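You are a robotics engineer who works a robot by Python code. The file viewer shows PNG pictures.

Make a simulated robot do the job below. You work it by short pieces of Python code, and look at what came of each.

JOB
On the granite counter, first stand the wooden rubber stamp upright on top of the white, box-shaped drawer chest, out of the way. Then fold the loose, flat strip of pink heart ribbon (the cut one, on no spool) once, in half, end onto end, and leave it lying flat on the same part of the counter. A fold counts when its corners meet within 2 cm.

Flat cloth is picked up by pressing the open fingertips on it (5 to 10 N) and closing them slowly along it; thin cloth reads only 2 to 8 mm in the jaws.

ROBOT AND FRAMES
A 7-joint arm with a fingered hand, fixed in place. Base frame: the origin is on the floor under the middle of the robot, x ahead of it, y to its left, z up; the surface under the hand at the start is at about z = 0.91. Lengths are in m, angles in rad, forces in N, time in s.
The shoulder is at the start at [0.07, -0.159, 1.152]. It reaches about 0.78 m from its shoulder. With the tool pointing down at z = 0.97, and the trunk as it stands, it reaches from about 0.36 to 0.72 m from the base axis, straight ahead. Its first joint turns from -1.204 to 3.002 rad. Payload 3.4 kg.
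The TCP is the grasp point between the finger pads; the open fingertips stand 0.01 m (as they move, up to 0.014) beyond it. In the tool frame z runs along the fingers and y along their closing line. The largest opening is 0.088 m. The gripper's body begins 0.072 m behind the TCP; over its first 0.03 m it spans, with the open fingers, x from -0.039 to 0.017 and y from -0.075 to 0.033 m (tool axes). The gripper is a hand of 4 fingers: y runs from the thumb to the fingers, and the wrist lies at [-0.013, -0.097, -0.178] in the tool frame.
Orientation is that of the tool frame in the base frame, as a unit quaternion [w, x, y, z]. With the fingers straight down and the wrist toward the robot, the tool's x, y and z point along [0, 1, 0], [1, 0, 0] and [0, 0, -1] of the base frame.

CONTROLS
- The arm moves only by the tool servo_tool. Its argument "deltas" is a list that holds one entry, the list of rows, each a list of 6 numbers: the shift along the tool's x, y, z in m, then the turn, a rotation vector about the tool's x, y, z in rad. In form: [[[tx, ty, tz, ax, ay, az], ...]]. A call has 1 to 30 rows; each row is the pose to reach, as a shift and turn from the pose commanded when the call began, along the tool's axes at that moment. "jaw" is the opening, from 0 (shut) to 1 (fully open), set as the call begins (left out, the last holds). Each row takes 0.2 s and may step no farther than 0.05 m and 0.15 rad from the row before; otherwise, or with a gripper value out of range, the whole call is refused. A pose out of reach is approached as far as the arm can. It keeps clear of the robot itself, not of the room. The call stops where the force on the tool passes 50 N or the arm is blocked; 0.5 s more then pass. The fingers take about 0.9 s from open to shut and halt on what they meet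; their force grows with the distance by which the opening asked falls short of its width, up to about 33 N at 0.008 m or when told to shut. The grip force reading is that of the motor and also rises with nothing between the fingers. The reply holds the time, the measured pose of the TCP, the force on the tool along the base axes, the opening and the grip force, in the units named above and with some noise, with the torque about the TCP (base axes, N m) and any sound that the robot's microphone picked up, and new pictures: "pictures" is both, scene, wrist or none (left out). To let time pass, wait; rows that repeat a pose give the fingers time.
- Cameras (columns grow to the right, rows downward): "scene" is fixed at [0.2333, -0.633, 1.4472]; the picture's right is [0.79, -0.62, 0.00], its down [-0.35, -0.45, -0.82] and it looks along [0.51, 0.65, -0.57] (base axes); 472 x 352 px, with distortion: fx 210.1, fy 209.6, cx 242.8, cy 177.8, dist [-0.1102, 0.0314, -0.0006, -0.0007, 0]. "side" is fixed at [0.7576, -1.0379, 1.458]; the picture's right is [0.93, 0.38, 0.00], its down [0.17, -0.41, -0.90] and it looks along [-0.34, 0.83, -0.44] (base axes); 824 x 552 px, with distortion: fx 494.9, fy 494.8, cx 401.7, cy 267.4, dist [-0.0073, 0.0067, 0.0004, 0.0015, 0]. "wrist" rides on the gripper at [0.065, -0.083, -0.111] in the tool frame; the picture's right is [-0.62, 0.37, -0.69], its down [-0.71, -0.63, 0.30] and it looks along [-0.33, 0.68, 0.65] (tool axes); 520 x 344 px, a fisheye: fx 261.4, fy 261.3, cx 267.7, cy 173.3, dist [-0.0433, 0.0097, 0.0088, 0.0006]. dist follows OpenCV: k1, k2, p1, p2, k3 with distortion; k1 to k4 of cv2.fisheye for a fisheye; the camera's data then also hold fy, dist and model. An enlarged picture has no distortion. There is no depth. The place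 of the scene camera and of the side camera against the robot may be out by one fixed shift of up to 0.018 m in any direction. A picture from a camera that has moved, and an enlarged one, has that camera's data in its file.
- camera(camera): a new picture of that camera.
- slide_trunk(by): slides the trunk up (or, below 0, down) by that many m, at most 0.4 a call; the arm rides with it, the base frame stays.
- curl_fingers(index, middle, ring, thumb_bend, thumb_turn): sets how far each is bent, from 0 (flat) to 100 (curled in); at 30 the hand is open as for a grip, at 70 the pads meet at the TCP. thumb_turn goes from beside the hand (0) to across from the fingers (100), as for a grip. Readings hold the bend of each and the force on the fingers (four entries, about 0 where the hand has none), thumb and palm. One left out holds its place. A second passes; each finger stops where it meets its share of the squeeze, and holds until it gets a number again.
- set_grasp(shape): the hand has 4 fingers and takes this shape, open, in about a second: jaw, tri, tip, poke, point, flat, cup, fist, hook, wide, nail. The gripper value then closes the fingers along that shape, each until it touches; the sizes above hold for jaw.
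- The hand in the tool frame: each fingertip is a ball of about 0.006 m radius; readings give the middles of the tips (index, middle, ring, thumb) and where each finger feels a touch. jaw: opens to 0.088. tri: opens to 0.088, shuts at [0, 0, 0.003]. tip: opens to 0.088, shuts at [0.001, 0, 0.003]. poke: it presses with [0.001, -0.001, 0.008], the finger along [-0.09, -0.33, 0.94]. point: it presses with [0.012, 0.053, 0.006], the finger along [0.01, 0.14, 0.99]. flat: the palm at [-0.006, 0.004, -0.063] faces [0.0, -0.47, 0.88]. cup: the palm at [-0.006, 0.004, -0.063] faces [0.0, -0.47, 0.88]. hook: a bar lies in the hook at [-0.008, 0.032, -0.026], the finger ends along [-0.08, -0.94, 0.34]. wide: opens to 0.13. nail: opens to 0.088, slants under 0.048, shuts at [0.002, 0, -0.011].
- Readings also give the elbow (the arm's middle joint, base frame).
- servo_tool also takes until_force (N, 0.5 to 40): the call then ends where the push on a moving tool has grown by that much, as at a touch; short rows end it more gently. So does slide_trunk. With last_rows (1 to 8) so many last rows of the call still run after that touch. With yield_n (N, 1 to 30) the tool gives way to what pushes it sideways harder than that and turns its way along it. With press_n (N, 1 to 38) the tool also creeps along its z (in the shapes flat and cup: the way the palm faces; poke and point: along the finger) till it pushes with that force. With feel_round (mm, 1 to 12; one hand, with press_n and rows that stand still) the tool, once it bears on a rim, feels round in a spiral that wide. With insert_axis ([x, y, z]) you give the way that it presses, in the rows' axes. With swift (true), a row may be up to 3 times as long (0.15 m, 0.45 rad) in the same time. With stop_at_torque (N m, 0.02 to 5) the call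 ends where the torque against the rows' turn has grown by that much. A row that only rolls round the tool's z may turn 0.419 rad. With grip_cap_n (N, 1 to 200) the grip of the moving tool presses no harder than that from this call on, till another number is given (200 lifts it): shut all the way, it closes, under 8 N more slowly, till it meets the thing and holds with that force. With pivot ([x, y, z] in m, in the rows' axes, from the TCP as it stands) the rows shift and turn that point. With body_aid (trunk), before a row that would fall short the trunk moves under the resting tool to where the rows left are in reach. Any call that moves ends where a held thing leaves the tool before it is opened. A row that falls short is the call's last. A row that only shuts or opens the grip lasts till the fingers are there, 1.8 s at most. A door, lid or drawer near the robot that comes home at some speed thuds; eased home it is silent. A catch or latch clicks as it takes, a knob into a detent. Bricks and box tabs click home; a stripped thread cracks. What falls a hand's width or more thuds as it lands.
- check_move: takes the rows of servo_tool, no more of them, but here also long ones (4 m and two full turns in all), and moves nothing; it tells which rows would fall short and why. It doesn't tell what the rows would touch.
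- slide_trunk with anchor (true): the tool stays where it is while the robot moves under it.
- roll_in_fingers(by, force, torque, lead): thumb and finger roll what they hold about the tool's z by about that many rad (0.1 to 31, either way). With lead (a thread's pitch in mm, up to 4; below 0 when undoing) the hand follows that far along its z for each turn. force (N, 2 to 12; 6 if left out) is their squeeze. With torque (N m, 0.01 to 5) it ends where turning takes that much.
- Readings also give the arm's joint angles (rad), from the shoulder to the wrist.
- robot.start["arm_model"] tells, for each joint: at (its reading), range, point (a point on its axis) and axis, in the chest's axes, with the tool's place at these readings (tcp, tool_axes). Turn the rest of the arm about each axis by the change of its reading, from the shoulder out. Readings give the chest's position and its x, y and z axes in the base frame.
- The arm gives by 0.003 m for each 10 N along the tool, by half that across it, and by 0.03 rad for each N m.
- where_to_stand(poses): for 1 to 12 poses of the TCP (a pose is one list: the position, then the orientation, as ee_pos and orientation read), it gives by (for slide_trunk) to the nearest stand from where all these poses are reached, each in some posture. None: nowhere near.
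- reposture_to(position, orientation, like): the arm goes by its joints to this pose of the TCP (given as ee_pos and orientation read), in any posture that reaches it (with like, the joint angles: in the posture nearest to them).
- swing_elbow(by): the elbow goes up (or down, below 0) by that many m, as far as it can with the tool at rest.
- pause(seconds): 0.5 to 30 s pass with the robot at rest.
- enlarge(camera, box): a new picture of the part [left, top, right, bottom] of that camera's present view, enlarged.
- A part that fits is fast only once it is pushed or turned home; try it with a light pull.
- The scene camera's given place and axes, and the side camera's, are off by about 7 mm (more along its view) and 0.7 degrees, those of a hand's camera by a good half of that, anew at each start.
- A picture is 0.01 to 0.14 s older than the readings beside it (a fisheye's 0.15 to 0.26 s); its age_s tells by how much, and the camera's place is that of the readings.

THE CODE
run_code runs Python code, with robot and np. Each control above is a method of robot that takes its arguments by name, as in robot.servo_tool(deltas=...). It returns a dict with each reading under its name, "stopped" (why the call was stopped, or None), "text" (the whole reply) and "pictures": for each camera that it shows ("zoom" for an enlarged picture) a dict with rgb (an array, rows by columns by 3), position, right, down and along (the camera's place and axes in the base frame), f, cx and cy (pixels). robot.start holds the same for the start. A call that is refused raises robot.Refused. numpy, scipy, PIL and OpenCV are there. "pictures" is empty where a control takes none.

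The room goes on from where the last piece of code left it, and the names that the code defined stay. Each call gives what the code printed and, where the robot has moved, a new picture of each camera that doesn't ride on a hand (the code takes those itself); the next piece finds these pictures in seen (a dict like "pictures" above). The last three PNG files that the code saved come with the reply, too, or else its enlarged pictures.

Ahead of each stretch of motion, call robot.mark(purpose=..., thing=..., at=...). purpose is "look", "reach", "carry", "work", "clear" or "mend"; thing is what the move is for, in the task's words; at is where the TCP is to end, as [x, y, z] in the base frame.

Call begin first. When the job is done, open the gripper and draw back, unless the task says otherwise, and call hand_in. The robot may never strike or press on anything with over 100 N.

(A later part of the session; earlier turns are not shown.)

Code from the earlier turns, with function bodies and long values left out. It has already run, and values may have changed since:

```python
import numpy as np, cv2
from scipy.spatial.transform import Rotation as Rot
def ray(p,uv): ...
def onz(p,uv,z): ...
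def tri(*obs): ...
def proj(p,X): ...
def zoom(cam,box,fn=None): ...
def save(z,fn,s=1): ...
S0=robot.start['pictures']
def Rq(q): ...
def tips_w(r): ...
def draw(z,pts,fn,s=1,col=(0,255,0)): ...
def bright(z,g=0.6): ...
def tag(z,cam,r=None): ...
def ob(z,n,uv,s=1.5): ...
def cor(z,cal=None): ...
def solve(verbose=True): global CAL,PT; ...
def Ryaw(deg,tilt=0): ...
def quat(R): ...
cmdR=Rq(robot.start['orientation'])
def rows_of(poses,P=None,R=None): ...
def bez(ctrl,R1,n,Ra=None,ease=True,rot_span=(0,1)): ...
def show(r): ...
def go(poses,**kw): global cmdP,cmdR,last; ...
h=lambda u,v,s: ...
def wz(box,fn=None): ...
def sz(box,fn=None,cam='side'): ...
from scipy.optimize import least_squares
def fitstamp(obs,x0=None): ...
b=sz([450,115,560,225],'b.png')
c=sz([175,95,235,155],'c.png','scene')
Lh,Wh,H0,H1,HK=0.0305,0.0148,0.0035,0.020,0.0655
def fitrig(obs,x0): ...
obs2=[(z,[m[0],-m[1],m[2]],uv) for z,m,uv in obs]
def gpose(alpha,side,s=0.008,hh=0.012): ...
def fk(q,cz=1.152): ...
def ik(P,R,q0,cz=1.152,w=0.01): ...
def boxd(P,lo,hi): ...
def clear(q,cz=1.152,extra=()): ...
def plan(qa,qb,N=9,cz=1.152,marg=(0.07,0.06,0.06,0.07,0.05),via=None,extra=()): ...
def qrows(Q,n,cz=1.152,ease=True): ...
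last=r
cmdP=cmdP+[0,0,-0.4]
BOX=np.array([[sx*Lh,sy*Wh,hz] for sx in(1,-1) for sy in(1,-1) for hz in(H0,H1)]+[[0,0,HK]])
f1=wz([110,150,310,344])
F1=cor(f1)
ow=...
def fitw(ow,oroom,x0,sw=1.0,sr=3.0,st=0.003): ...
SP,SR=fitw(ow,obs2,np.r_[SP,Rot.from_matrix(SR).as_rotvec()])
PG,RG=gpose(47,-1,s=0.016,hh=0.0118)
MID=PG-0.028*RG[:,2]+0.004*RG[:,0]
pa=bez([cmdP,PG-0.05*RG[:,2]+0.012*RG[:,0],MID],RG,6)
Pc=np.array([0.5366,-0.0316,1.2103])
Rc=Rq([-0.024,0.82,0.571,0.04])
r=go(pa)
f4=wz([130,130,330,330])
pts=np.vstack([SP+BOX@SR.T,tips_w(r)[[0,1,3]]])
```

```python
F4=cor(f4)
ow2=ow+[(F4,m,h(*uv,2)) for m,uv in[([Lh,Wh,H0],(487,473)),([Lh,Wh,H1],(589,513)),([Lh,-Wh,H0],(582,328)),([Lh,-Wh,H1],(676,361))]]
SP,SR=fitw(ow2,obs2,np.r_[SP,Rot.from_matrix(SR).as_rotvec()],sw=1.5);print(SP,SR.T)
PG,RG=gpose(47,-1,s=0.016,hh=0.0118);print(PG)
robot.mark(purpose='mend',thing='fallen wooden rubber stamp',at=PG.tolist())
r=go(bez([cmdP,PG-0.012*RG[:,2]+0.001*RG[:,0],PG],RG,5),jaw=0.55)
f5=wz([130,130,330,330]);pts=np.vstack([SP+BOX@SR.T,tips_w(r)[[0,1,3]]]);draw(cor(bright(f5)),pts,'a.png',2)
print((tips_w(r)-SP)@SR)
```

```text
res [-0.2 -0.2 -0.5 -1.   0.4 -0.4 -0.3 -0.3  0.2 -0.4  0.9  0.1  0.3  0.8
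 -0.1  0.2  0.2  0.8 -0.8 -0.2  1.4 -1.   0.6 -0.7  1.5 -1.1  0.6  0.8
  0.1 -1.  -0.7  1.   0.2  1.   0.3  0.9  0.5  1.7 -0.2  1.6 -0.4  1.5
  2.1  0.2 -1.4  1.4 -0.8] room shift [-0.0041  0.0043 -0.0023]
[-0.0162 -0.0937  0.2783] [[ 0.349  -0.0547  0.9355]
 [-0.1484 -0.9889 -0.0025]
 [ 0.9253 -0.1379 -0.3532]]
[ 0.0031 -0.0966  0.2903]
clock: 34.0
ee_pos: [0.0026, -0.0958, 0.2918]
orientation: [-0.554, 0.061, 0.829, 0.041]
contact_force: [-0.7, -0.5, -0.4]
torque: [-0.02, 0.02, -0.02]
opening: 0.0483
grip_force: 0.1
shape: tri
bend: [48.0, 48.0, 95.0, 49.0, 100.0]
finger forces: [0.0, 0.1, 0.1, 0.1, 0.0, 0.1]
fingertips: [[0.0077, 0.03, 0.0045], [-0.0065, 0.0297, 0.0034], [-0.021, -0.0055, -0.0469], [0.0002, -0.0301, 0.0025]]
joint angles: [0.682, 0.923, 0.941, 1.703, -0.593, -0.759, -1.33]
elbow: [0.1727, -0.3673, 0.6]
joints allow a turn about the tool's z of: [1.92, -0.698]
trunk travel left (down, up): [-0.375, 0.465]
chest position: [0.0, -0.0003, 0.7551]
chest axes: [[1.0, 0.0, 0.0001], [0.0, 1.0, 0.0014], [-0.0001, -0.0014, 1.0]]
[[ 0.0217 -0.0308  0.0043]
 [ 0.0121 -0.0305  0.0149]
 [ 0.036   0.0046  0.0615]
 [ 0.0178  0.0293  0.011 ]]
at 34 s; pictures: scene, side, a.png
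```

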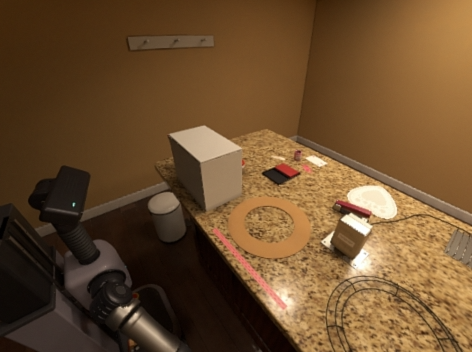

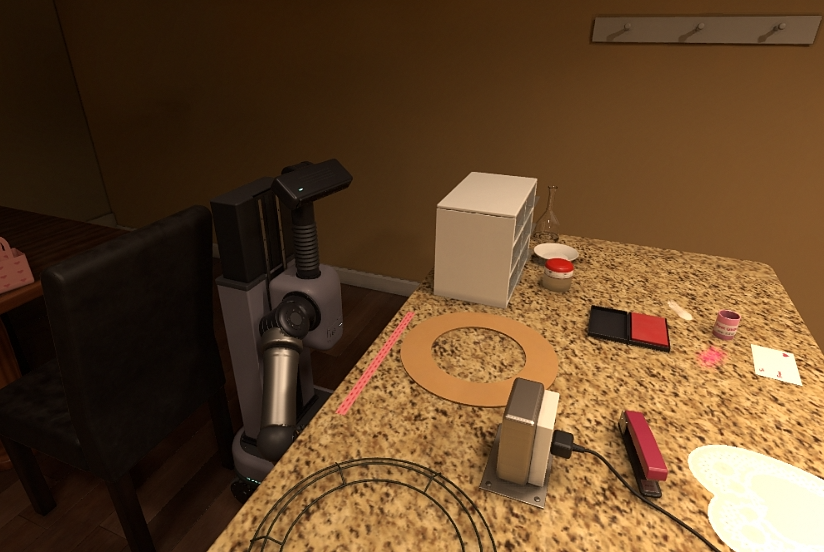

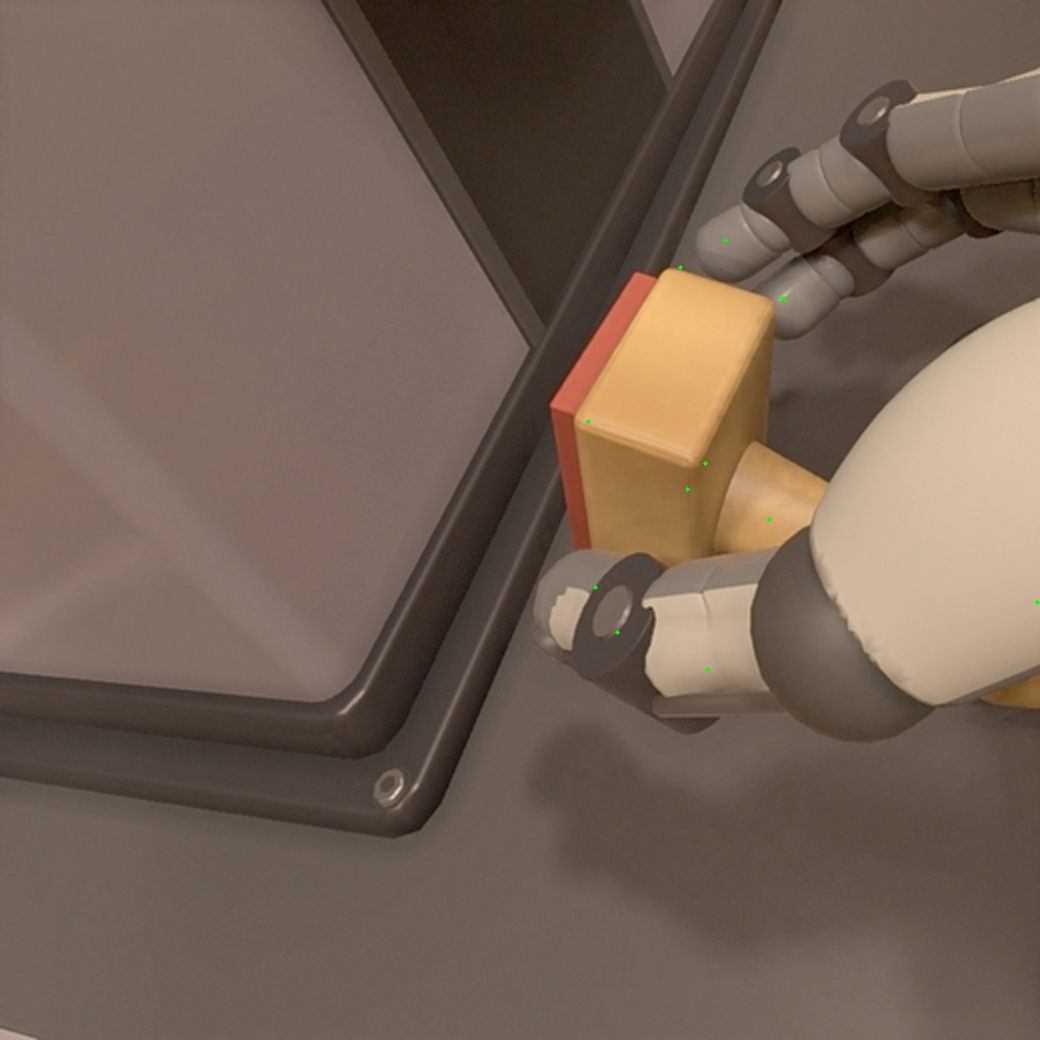

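```python
R00=Rq(robot.start['orientation']);W0=S0['wrist']
def toolcam(z):
    y=dict(z);y['position']=np.array([0.0653,-0.0826,-0.1108])
    for k in('right','down','along'):y[k]=R00.T@W0[k]
    y['Rt']=np.eye(3);y['cam']='wrist';return cor(y)
F5=toolcam(f5)
o5=[(F5,m,h(*uv,2)) for m,uv in[([Lh,Wh,H0],(576,422)),([Lh,Wh,H1],(692,466)),([Lh,-Wh,H0],(668,266)),([Lh,-Wh,H1],(777,301))]]
Rm=Rq(last['orientation']);SRt=Rm.T@SR;SPt0=Rm.T@(SP-np.array(last['ee_pos']))
s=least_squares(lambda x:np.r_[np.ravel([proj(z,SRt@np.array(m)+SPt0+x)[0]-uv for z,m,uv in o5]),x/0.002],np.zeros(3),x_scale=.01)
print(s.x,s.fun.round(1));SPt=SPt0+s.x
print((np.array(last['fingertips'])-SPt)@SRt)
```

```text
[ 0.0009 -0.0003  0.0008] [-0.6  0.6  0.4 -0.2  1.2  0.5 -0.9 -0.8  0.4 -0.2  0.4]
[[ 0.0216 -0.0311  0.0055]
 [ 0.012  -0.0308  0.016 ]
 [ 0.0359  0.0043  0.0626]
 [ 0.0176  0.029   0.0121]]
at 34 s; pictures: none, as the robot has not moved
```

```python
Pn=cmdP+0.0008*SR[:,2]
r=go([(Pn,cmdR)],jaw=0.0,grip_cap_n=12)
f6=wz([130,130,330,330]);save(bright(f6),'a.png',2)
r=robot.pause(seconds=1.5);last=r;print({k:r.get(k) for k in('opening','grip_force','finger forces','fingertips','touch','bend','contact_force')})
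f7=wz([130,130,330,330]);save(bright(f7),'b.png',2)
```

```text
clock: 35.8
ee_pos: [0.0031, -0.0952, 0.2921]
orientation: [-0.554, 0.061, 0.829, 0.041]
contact_force: [0.2, 0.2, 0.2]
torque: [0.0, -0.01, 0.03]
opening: 0.0238
grip_force: 12.4
shape: tri
bend: [60.0, 60.0, 99.0, 57.0, 100.0]
finger forces: [6.6, 5.3, 0.1, 0.0, 11.8, 0.0]
fingertips: [[0.0081, 0.0169, 0.0035], [-0.0075, 0.0167, 0.0019], [-0.0208, -0.0059, -0.0511], [0.0004, -0.0205, 0.0034]]
touch: [[0.0074, 0.0134, 0.0033], [-0.0089, 0.0121, 0.003], -, [-0.0005, -0.0172, 0.0036]]
joint angles: [0.682, 0.922, 0.941, 1.702, -0.592, -0.759, -1.33]
elbow: [0.1727, -0.3673, 0.6]
joints allow a turn about the tool's z of: [1.92, -0.698]
trunk travel left (down, up): [-0.375, 0.465]
chest position: [0.0, -0.0003, 0.7551]
chest axes: [[1.0, 0.0, 0.0001], [0.0, 1.0, 0.0014], [-0.0001, -0.0014, 1.0]]
{'opening': 0.0238, 'grip_force': 12.1, 'finger forces': [6.7, 5.5, 0.0, 0.0, 12.3, 0.0], 'fingertips': [[0.0079, 0.0162, 0.0031], [-0.0075, 0.0167, 0.0019], [-0.0204, -0.0041, -0.0541], [0.0004, -0.021, 0.0019]], 'touch': [[0.0072, 0.0128, 0.0026], [-0.0074, 0.0135, 0.0028], None, [0.0001, -0.0174, 0.0014]], 'bend': [60.0, 60.0, 100.0, 57.0, 100.0], 'contact_force': [0.0, -0.3, 0.7]}
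at 37 s; pictures: scene, side, a.png, b.png
```

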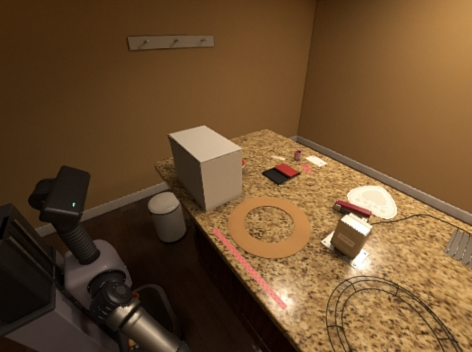

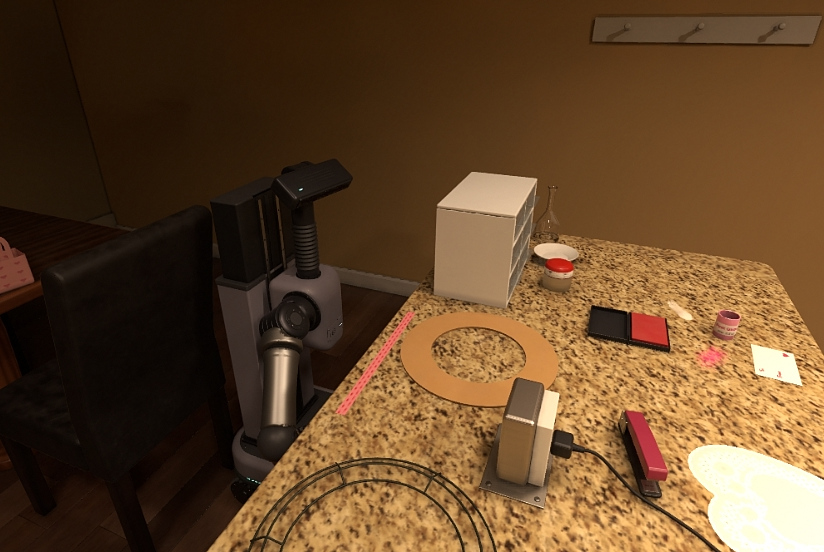

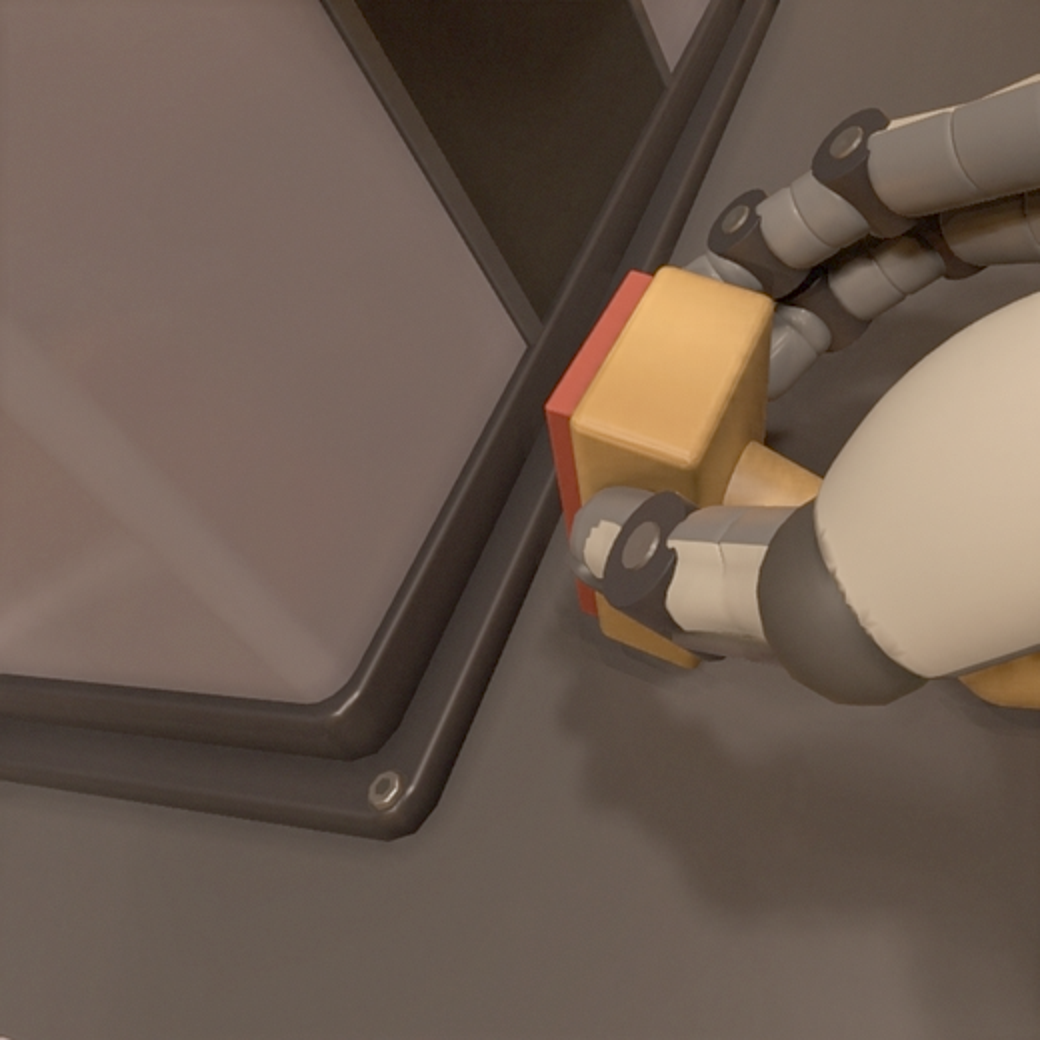

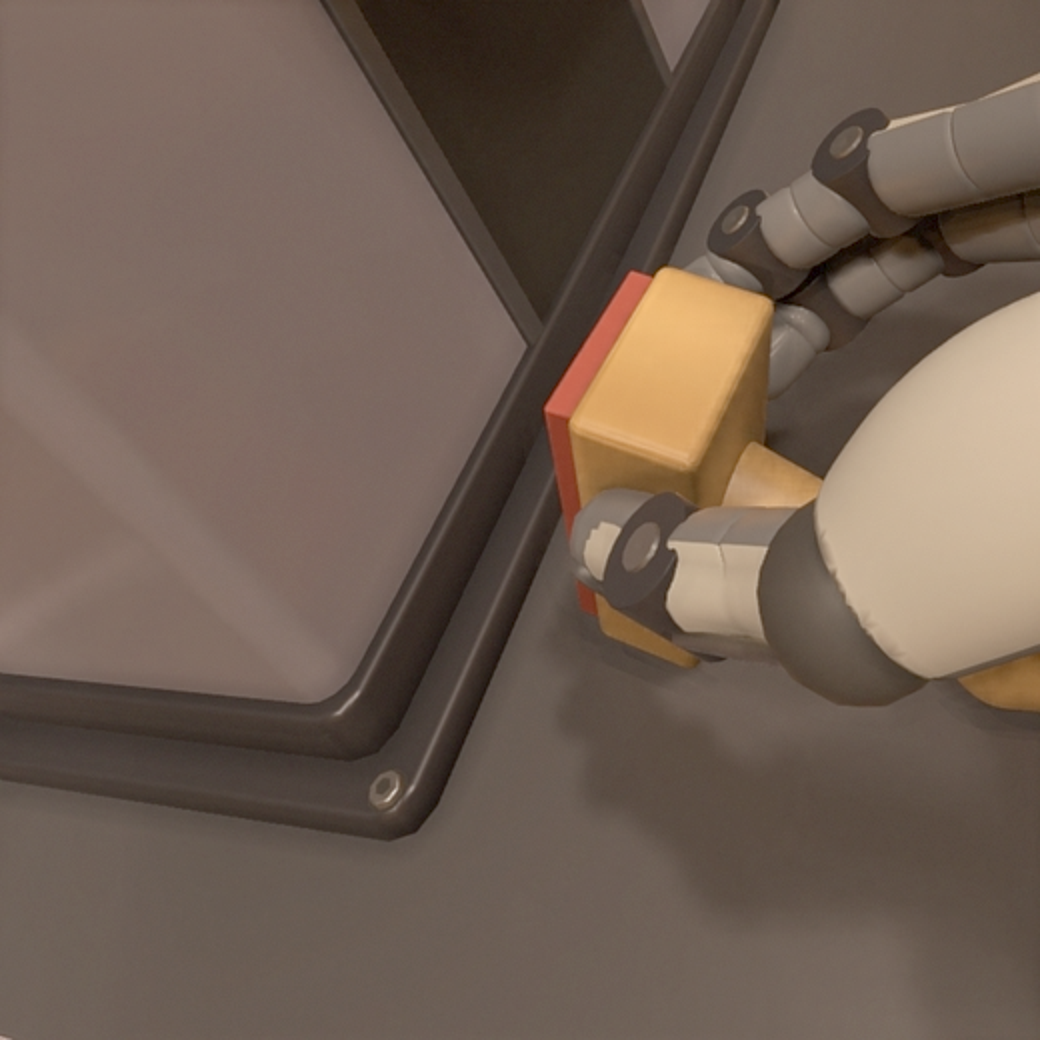

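```python
robot.mark(purpose='mend',thing='fallen wooden rubber stamp',at=(cmdP+[0.05,-0.005,0.44]).tolist())
r=go(bez([cmdP,cmdP+[0.003,0,0.025],cmdP+[0.05,-0.005,0.04]],cmdR,7))
f8=wz([130,130,330,330]);save(bright(f8),'a.png',2)
```

```text
clock: 39.1
ee_pos: [0.0531, -0.1001, 0.3327]
orientation: [-0.554, 0.061, 0.829, 0.041]
contact_force: [0.8, 0.1, -0.2]
torque: [0.0, -0.01, 0.01]
opening: 0.0239
grip_force: 11.7
shape: tri
bend: [60.0, 60.0, 100.0, 57.0, 100.0]
finger forces: [7.0, 5.2, 0.0, 0.0, 12.3, 0.0]
fingertips: [[0.0082, 0.0168, 0.0031], [-0.0075, 0.0167, 0.0019], [-0.021, -0.0041, -0.0549], [0.0014, -0.0218, 0.0021]]
touch: [[0.0081, 0.0134, 0.0032], [-0.008, 0.0137, 0.0032], -, [0.0017, -0.0181, 0.0019]]
joint angles: [0.873, 1.019, 0.929, 1.838, -0.641, -0.843, -1.18]
elbow: [0.1862, -0.3847, 0.6351]
joints allow a turn about the tool's z of: [4.887, -2.443]
trunk travel left (down, up): [-0.375, 0.465]
chest position: [0.0009, -0.0022, 0.752]
chest axes: [[1.0, 0.0, 0.0], [0.0, 1.0, 0.0014], [0.0, -0.0014, 1.0]]
at 39 s; pictures: scene, side, a.png
```

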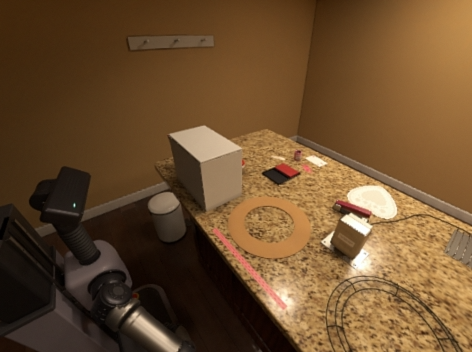

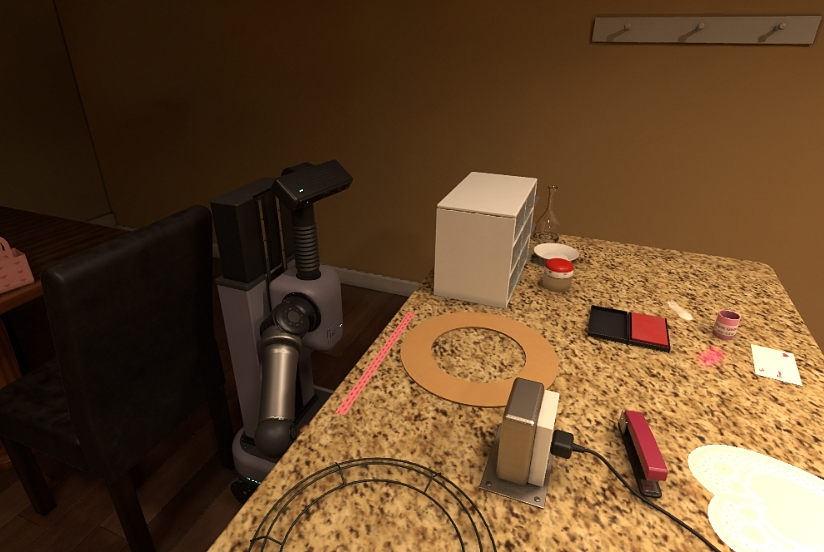

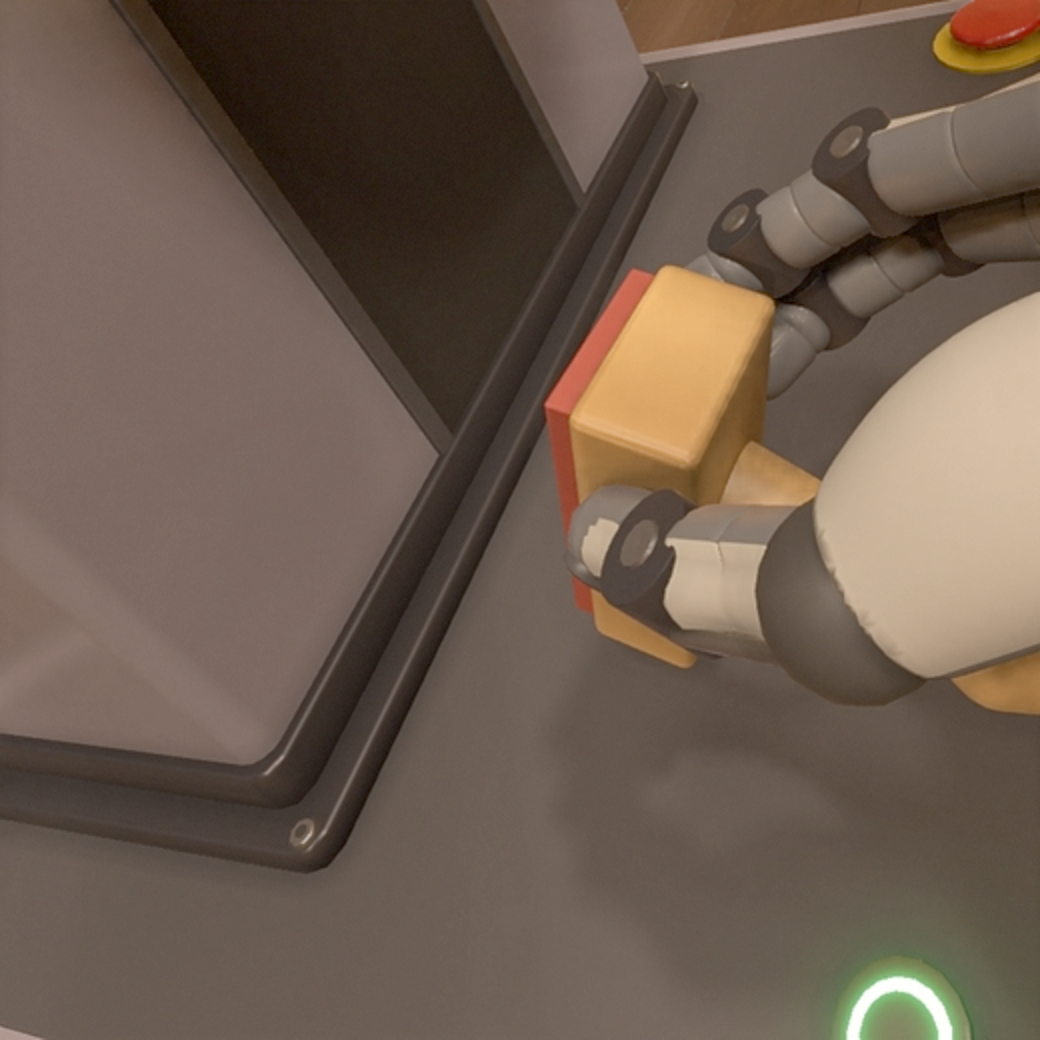

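```python
r=robot.slide_trunk(by=0.4);last=r;print(r['text'])
cmdP=cmdP+[0,0,0.4]
f9=wz([130,130,330,330]);save(bright(f9),'a.png',2)
```

```text
clock: 44.7
ee_pos: [0.0542, -0.1015, 0.7328]
orientation: [-0.554, 0.061, 0.829, 0.041]
contact_force: [-0.5, 0.9, -0.6]
torque: [-0.02, -0.02, -0.05]
opening: 0.0241
grip_force: 11.8
shape: tri
bend: [60.0, 60.0, 100.0, 60.0, 100.0]
finger forces: [6.5, 6.0, 0.0, 0.1, 12.5, 0.0]
fingertips: [[0.0063, 0.0175, 0.0031], [-0.0075, 0.0167, 0.0019], [-0.021, -0.0041, -0.0549], [-0.0012, -0.0206, 0.0014]]
touch: [[0.0067, 0.0125, 0.0031], [-0.0078, 0.0145, 0.0031], -, [-0.0018, -0.0166, 0.0027]]
joint angles: [0.871, 1.018, 0.932, 1.833, -0.639, -0.848, -1.182]
elbow: [0.1849, -0.384, 1.0323]
trunk travel left (down, up): [-0.775, 0.065]
chest position: [-0.0004, -0.0018, 1.1507]
chest axes: [[1.0, 0.0, 0.0], [0.0, 1.0, 0.0014], [0.0, -0.0014, 1.0]]
at 45 s; pictures: scene, side, a.png
```

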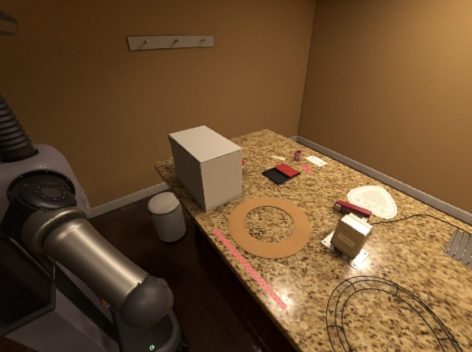

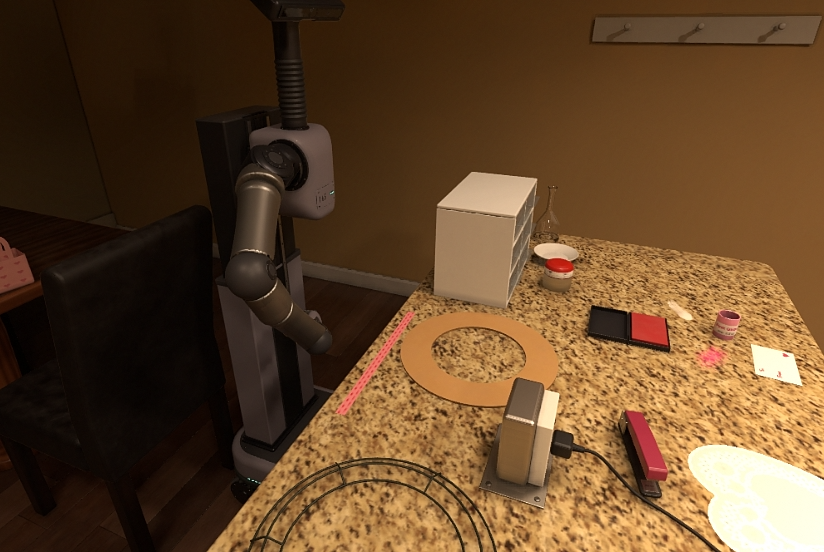

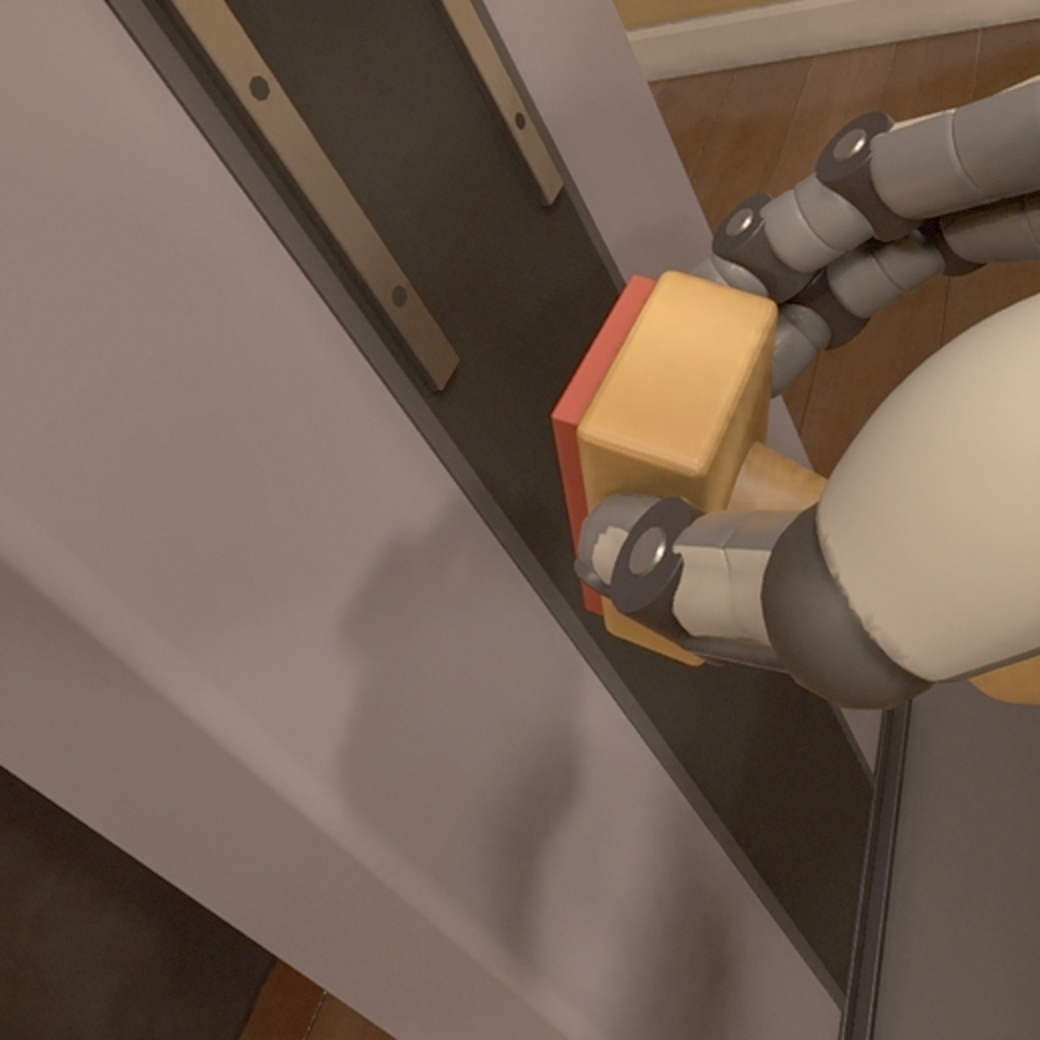

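```python
def fithand(z,pp_,R0_,P0_):
    F=toolcam(z);o=[(m,h(*uv,2)) for m,uv in pp_]
    def f(x):
        R=Rot.from_rotvec(x[3:]).as_matrix()@R0_
        return np.r_[np.ravel([proj(F,R@(np.array(m)-[0.016,0,0.012])+R0_@[0.016,0,0.012]+P0_+x[:3])[0]-uv for m,uv in o]),x[:3]/0.0015,x[3:]/0.05]
    s=least_squares(f,np.zeros(6),x_scale=[.01]*3+[.2]*3);print(s.x[:3],np.degrees(s.x[3:]),s.fun.round(1))
    R=Rot.from_rotvec(s.x[3:]).as_matrix()@R0_;return R0_@[0.016,0,0.012]+P0_+s.x[:3]-R@[0.016,0,0.012],R
cs4=[[Lh,Wh,H0],[Lh,Wh,H1],[Lh,-Wh,H0],[Lh,-Wh,H1],[-Lh,Wh,H0],[-Lh,Wh,H1]]
SPt2,SRt2=fithand(f9,list(zip(cs4,[(577,432),(701,477),(668,269),(780,303),(606,631),(697,668)])),SRt,SPt)
print((np.array(last['fingertips'])-SPt2)@SRt2)
def placepose(az,xy,z):
    Rs=Rot.from_euler('z',az+180,degrees=True).as_matrix();R=Rs@SRt2.T
    return np.array([xy[0],xy[1],z])-R@SPt2,R
ex=[(SPt2+SRt2@[-0.02,0,0.01],.022),(SPt2+SRt2@[0,0,HK],.016)]
for az in(-30,-15,0,15):
    P,R=placepose(az,(0.535,-0.01),1.1195)
    for q0 in([2.0,0.9,1.0,1.8,-1,-1,0],[1.6,0.6,0.7,2.0,-1,-1,0]):
        q,e=ik(P,R,np.array(q0),1.152,0.001);print(az,P,q.round(2),round(e,4),fk(q)[2][3].round(2),clear(q).round(3))
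    print(' cam',P+R@[0.065,-0.083,-0.111],'wrist',P+R@[-0.013,-0.097,-0.178])
```

```text
[ 0.0001 -0.001  -0.001 ] [-0.1228  1.6875 -1.9562] [ 0.8  0.6 -0.8 -0.4  1.3  0.  -1.1 -0.3 -0.1  0.2 -0.  -0.1  0.1 -0.7
 -0.7 -0.   0.6 -0.7]
[[ 0.0201 -0.0198  0.0071]
 [ 0.0112 -0.0185  0.0177]
 [ 0.0423  0.0024  0.067 ]
 [ 0.0171  0.0185  0.0128]]
-30 [0.5202 0.001  1.1329] [ 2.28  0.6   1.2   2.05 -2.02 -1.    0.4 ] 0.0 [ 0.26 -0.29  1.3 ] [ 0.198 -0.008  0.299  0.145  0.442]
-30 [0.5202 0.001  1.1329] [ 2.28  0.6   1.2   2.05 -2.01 -1.    0.4 ] 0.0 [ 0.26 -0.29  1.31] [ 0.198 -0.008  0.298  0.145  0.443]
 cam [ 0.3704 -0.005   1.164 ] wrist [ 0.3688 -0.023   1.2661]
-15 [ 0.5179 -0.0032  1.1329] [ 2.24  0.75  1.22  2.07 -1.91 -0.79  0.06] 0.0 [ 0.25 -0.33  1.28] [ 0.198 -0.008  0.302  0.155  0.432]
-15 [ 0.5179 -0.0032  1.1329] [ 2.25  0.75  1.22  2.07 -1.91 -0.78  0.06] 0.0 [ 0.25 -0.33  1.28] [ 0.198 -0.008  0.302  0.155  0.433]
 cam [ 0.3747 -0.0478  1.164 ] wrist [ 0.3778 -0.0656  1.2661]
0 [ 0.5167 -0.0079  1.1329] [ 2.22  0.85  1.21  2.03 -1.57 -0.6  -0.48] 0.0 [ 0.24 -0.35  1.27] [ 0.198 -0.008  0.303  0.176  0.421]
0 [ 0.5167 -0.0079  1.1329] [ 2.23  0.85  1.2   2.03 -1.57 -0.6  -0.48] 0.0 [ 0.24 -0.35  1.27] [ 0.198 -0.008  0.303  0.176  0.422]
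 cam [ 0.39  -0.088  1.164] wrist [ 0.3976 -0.1044  1.2661]
15 [ 0.5168 -0.0127  1.1329] [ 2.02  0.92  1.41  1.92 -1.16 -0.68 -1.12] 0.0 [ 0.25 -0.36  1.23] [ 0.198 -0.008  0.315  0.207  0.387]
15 [ 0.5168 -0.0127  1.1329] [ 2.01  0.92  1.41  1.92 -1.16 -0.68 -1.12] 0.0 [ 0.25 -0.37  1.23] [ 0.198 -0.008  0.315  0.207  0.387]
 cam [ 0.4151 -0.1229  1.164 ] wrist [ 0.4267 -0.1367  1.2661]
at 45 s; pictures: none, as the robot has not moved
```

```python
PP,RP=placepose(0,(0.535,-0.01),1.1195)
qg,e=ik(PP+[0,0,0.03],RP,np.array([2.22,0.85,1.2,2.03,-1.57,-0.6,-0.48]),1.152,0.001)
QU=plan(last['joint angles'],qg,N=10,via=[0,0.2,0.1,0.3,0.3,0,0],marg=(0.07,0.055,0.06,0.06,0.05),extra=ex)
for q in QU:print(q.round(2),fk(q)[0].round(3),fk(q)[2][3].round(2),clear(q,extra=ex).round(3))
pu=qrows(QU,30);pu[-1]=(PP+[0,0,0.03],RP)
print(robot.check_move(deltas=[rows_of(pu)])['text'])
print(np.array([p for p,_ in pu]))
```

```text
[ 0.87  1.02  0.93  1.83 -0.64 -0.85 -1.18] [ 0.055 -0.101  0.732] [ 0.19 -0.38  1.03] [0.14  0.233 0.07  0.172 0.429]
[ 0.99  1.09  0.96  2.   -0.58 -0.85 -1.17] [ 0.09  -0.072  0.787] [ 0.19 -0.4   1.06] [0.115 0.19  0.107 0.126 0.427]
[ 1.12  1.15  1.01  2.14 -0.52 -0.84 -1.16] [ 0.126 -0.046  0.844] [ 0.19 -0.4   1.08] [0.089 0.153 0.147 0.083 0.427]
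[ 1.27  1.19  1.08  2.25 -0.46 -0.83 -1.15] [ 0.164 -0.025  0.9  ] [ 0.19 -0.41  1.1 ] [0.065 0.12  0.19  0.06  0.413]
[ 1.43  1.18  1.2   2.3  -0.42 -0.85 -1.13] [ 0.206 -0.009  0.958] [ 0.2  -0.41  1.12] [0.076 0.082 0.239 0.059 0.394]
[ 1.61  1.16  1.34  2.31 -0.42 -0.86 -1.12] [0.247 0.003 1.016] [ 0.21 -0.4   1.15] [0.128 0.054 0.278 0.087 0.385]
[ 1.79  1.14  1.47  2.31 -0.48 -0.84 -1.12] [0.286 0.013 1.075] [ 0.21 -0.4   1.18] [0.143 0.068 0.295 0.105 0.399]
[ 1.95  1.11  1.55  2.28 -0.62 -0.8  -1.11] [0.323 0.019 1.129] [ 0.21 -0.4   1.21] [0.181 0.082 0.303 0.117 0.422]
[ 2.09  1.07  1.58  2.24 -0.82 -0.76 -1.08] [0.364 0.021 1.174] [ 0.21 -0.39  1.23] [0.229 0.051 0.296 0.134 0.437]
[ 2.18  1.01  1.52  2.17 -1.04 -0.73 -0.98] [0.413 0.017 1.197] [ 0.21 -0.38  1.25] [0.258 0.052 0.297 0.146 0.441]
[ 2.23  0.94  1.41  2.09 -1.26 -0.69 -0.8 ] [0.465 0.007 1.193] [ 0.22 -0.37  1.26] [0.255 0.049 0.299 0.157 0.441]
[ 2.25  0.84  1.26  1.98 -1.46 -0.66 -0.55] [ 0.517 -0.008  1.163] [ 0.24 -0.35  1.28] [0.222 0.016 0.3   0.175 0.431]
min rows 19.095196466245934
every row is in reach
fingertips at the last pose, as now bent (base frame): [[0.514, 0.01, 1.159], [0.524, 0.01, 1.169], [0.492, -0.011, 1.219], [0.518, -0.027, 1.164]]
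[[ 0.0606 -0.0965  0.7409]
 [ 0.0679 -0.0903  0.7524]
 [ 0.077  -0.0827  0.7668]
 [ 0.0878 -0.074   0.7839]
 [ 0.1004 -0.0643  0.8038]
 [ 0.1147 -0.0539  0.8263]
 [ 0.1307 -0.0431  0.8513]
 [ 0.1485 -0.0324  0.8785]
 [ 0.1687 -0.0226  0.9075]
 [ 0.1909 -0.0141  0.9375]
 [ 0.2118 -0.0074  0.9659]
 [ 0.2308 -0.0019  0.9924]
 [ 0.2476  0.0028  1.0167]
 [ 0.2624  0.0067  1.039 ]
 [ 0.276   0.0102  1.06  ]
 [ 0.2891  0.0133  1.0801]
 [ 0.3021  0.0159  1.0995]
 [ 0.3152  0.018   1.1183]
 [ 0.3287  0.0196  1.1364]
 [ 0.3429  0.0207  1.1535]
 [ 0.3587  0.021   1.1694]
 [ 0.3774  0.0203  1.1832]
 [ 0.3998  0.0183  1.1937]
 [ 0.4251  0.0148  1.1986]
 [ 0.4496  0.0103  1.1969]
 [ 0.4703  0.0056  1.1908]
 [ 0.4868  0.0013  1.183 ]
 [ 0.4998 -0.0024  1.1752]
 [ 0.5096 -0.0055  1.1684]
 [ 0.5167 -0.0079  1.1629]]
at 45 s; pictures: scene, side
```

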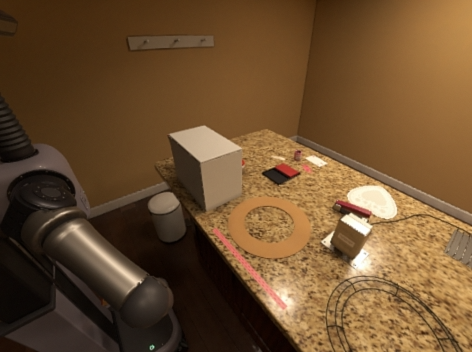

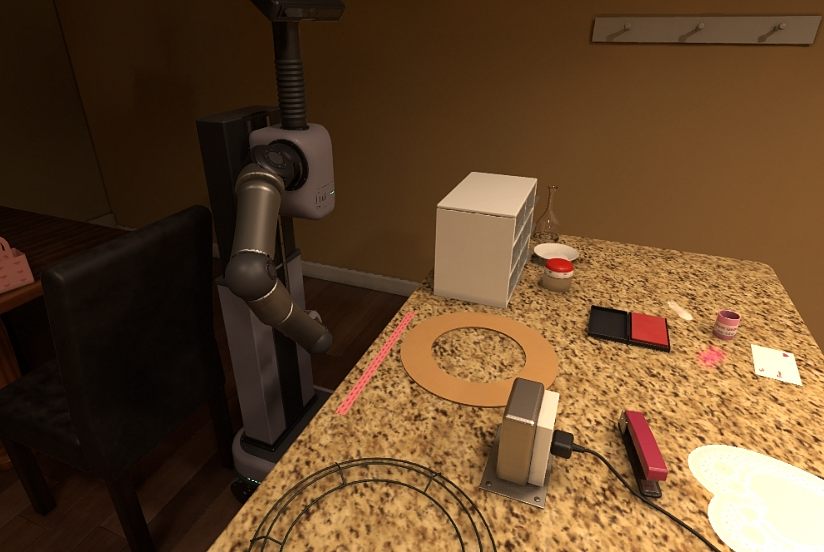

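```python
robot.mark(purpose='carry',thing='wooden rubber stamp',at=PP.tolist())
r=go(pu)
g1=wz([130,130,330,330]);save(bright(g1),'a.png',2)
g2=sz([450,120,560,220],'b.png');g3=sz([175,95,235,155],None,'scene');save(g3,'c.png',2)
```

```text
clock: 51.9
ee_pos: [0.5167, -0.0073, 1.1652]
orientation: [0.383, 0.016, 0.924, 0.005]
contact_force: [-0.2, -0.4, -0.2]
torque: [0.01, 0.02, 0.0]
opening: 0.0241
grip_force: 12.1
shape: tri
bend: [60.0, 60.0, 100.0, 57.0, 100.0]
finger forces: [7.1, 5.1, 0.1, 0.0, 12.1, 0.1]
fingertips: [[0.0063, 0.0175, 0.0031], [-0.0075, 0.0167, 0.0019], [-0.021, -0.0041, -0.0549], [-0.0004, -0.0199, 0.0009]]
touch: [[0.0072, 0.0131, 0.0031], [-0.0072, 0.0131, 0.0032], -, [-0.001, -0.0172, 0.0022]]
joint angles: [2.091, 0.86, 1.454, 1.984, -1.546, -0.771, -0.532]
elbow: [0.2504, -0.3513, 1.2524]
joints allow a turn about the tool's z of: [2.967, -2.793]
trunk travel left (down, up): [-0.775, 0.065]
chest position: [0.001, -0.0019, 1.1541]
chest axes: [[1.0, 0.0, -0.0006], [0.0, 1.0, 0.0011], [0.0006, -0.0011, 1.0]]
at 52 s; pictures: scene, side, a.png, b.png, c.png
```

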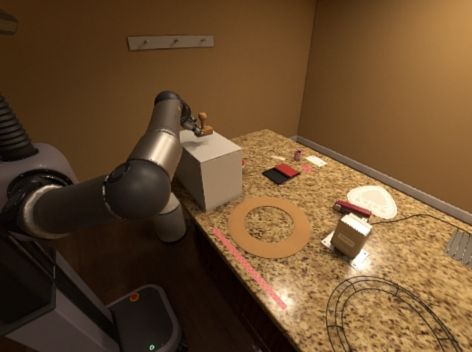

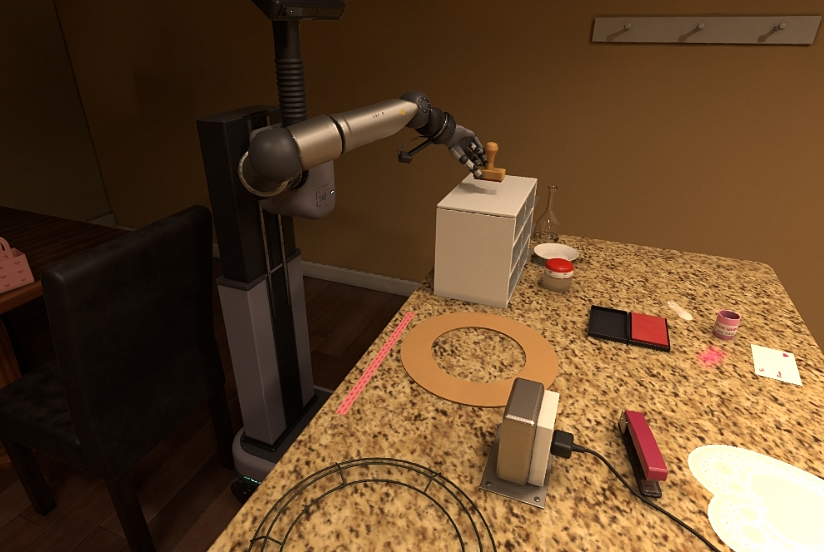

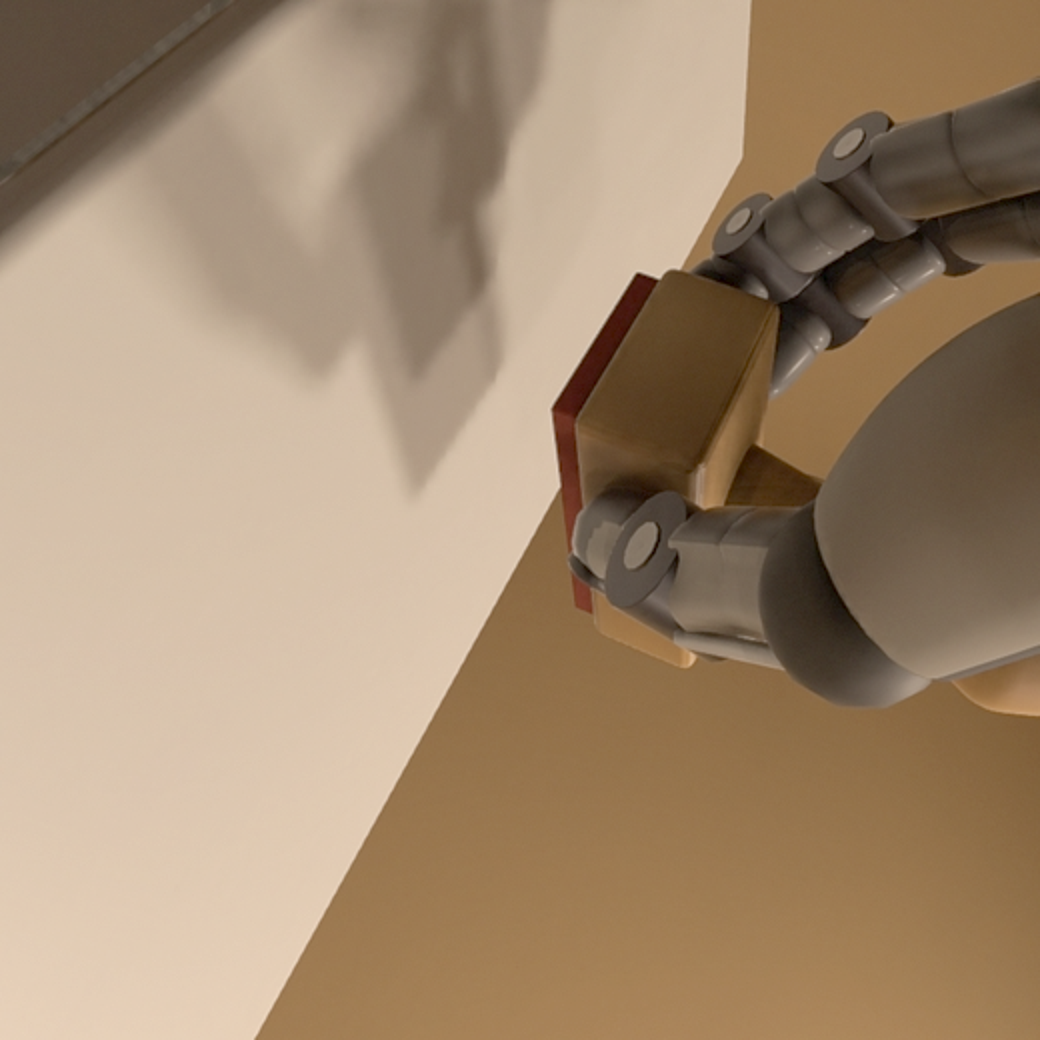

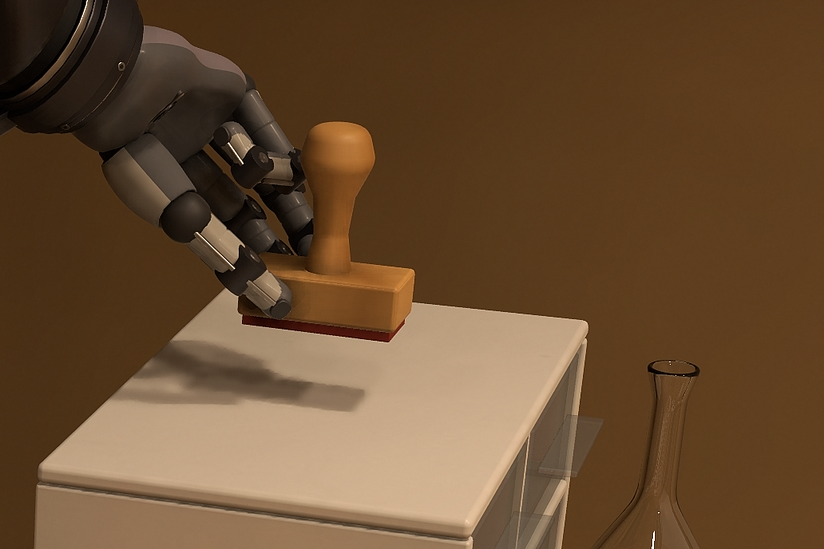

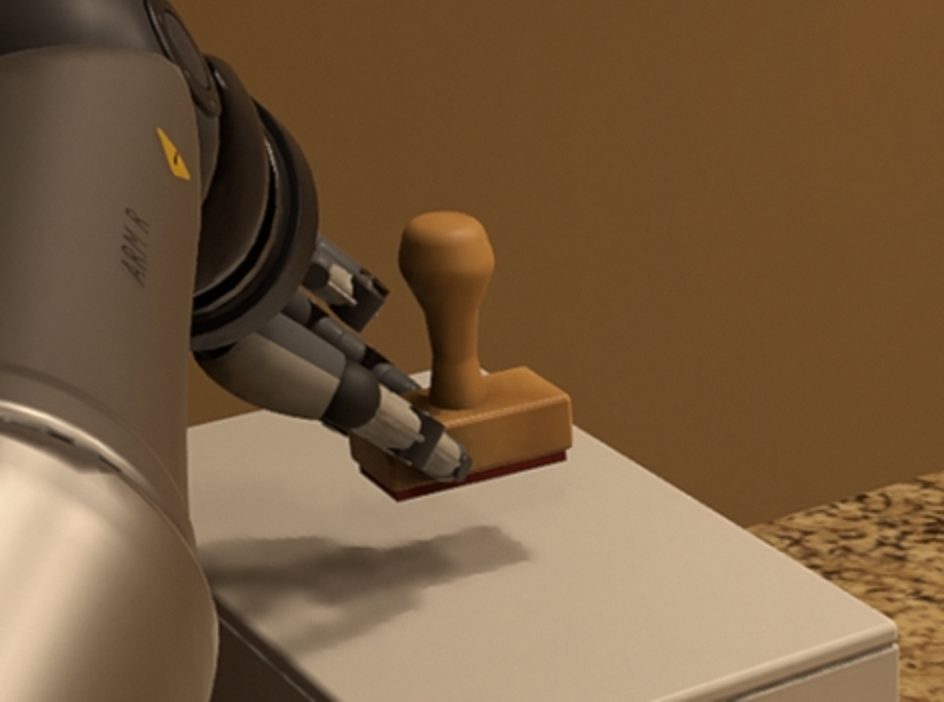

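```python
G2,G3=cor(g2),cor(g3)
top=tri((G2,(339,129)),(G3,h(447,221,2)))[0];bot=tri((G2,(328.5,267)),(G3,h(457,399,2)))[0];print(top,bot,(top-bot)/np.linalg.norm(top-bot))
print('rubber corners',tri((G2,(242,324)),(G3,h(399,501,2))),tri((G2,(388,342)),(G3,h(566,460,2))))
SPt3,SRt3=fithand(g1,list(zip(cs4,[(576,425),(698,472),(668,268),(782,305),(596,628),(687,670)])),SRt2,SPt2)
Rm=Rq(last['orientation']);print((Rm@SRt3).T,np.array(last['ee_pos'])+Rm@SPt3)
```

```text
[ 0.5333 -0.0109  1.2276] [ 0.5325 -0.007   1.1732] [ 0.0147 -0.0715  0.9973]
rubber corners (array([ 0.5035, -0.0204,  1.1517]), [0.0003, 0.0003]) (array([ 0.5607, -0.0206,  1.1508]), [0.0001, 0.0001])
[0.0003 0.0001 0.0003] [0.0308 0.9808 1.4742] [ 0.5  0.8 -0.7  0.3  2.3 -0.5 -1.7 -1.  -0.   1.  -0.3 -0.6  0.2  0.1
  0.2  0.   0.3  0.5]
[[-0.9998  0.0153  0.0143]
 [-0.0155 -0.9997 -0.0183]
 [ 0.014  -0.0185  0.9997]] [ 0.5348 -0.0093  1.1512]
at 52 s; pictures: none, as the robot has not moved
```

```python
up=np.array([0.014,-0.04,1]);up/=np.linalg.norm(up);ax=np.cross(up,[0,0,1]);Rl=Rot.from_rotvec(ax).as_matrix()
Rn=Rl@cmdR;P0=cmdP.copy()
dz=[0.005,0.010,0.015,0.020,0.024,0.027,0.029,0.0305,0.032,0.0335,0.035,0.0365,0.038]
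ps=[(P0-[0,0,d],Rot.from_rotvec(ax*min(1,(i+1)/4)).as_matrix()@cmdR) for i,d in enumerate(dz)]
r=go(ps,until_force=2.5)
g2=sz([450,130,560,230],'b.png');g1=wz([130,130,330,330]);save(bright(g1),'a.png',2)
```

```text
clock: 54.6
ee_pos: [0.5157, -0.0065, 1.1356]
orientation: [0.389, 0.008, 0.921, -0.015]
contact_force: [-0.9, -0.9, 0.9]
torque: [-0.02, 0.02, -0.01]
opening: 0.0235
grip_force: 11.6
shape: tri
bend: [59.0, 59.0, 100.0, 58.0, 100.0]
finger forces: [6.0, 5.2, 0.1, 0.1, 11.3, 0.0]
fingertips: [[0.0062, 0.0167, 0.0034], [-0.0067, 0.0178, 0.0027], [-0.021, -0.0041, -0.0549], [-0.0002, -0.0208, 0.0012]]
touch: [[0.006, 0.0146, 0.0037], [-0.0075, 0.0139, 0.0032], -, [-0.0008, -0.0164, 0.0022]]
joint angles: [2.073, 0.857, 1.393, 2.03, -1.655, -0.738, -0.48]
elbow: [0.2523, -0.3525, 1.249]
joints allow a turn about the tool's z of: [2.793, -2.967]
trunk travel left (down, up): [-0.776, 0.064]
chest position: [0.0007, -0.0019, 1.154]
chest axes: [[1.0, 0.0, -0.0004], [0.0, 1.0, 0.0011], [0.0004, -0.0011, 1.0]]
stopped in row 11: the force on the tool changed by as much as was asked; the commanded pose now lies on the row's line, as far along as the tool got
at 55 s; pictures: scene, side, b.png, a.png
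```

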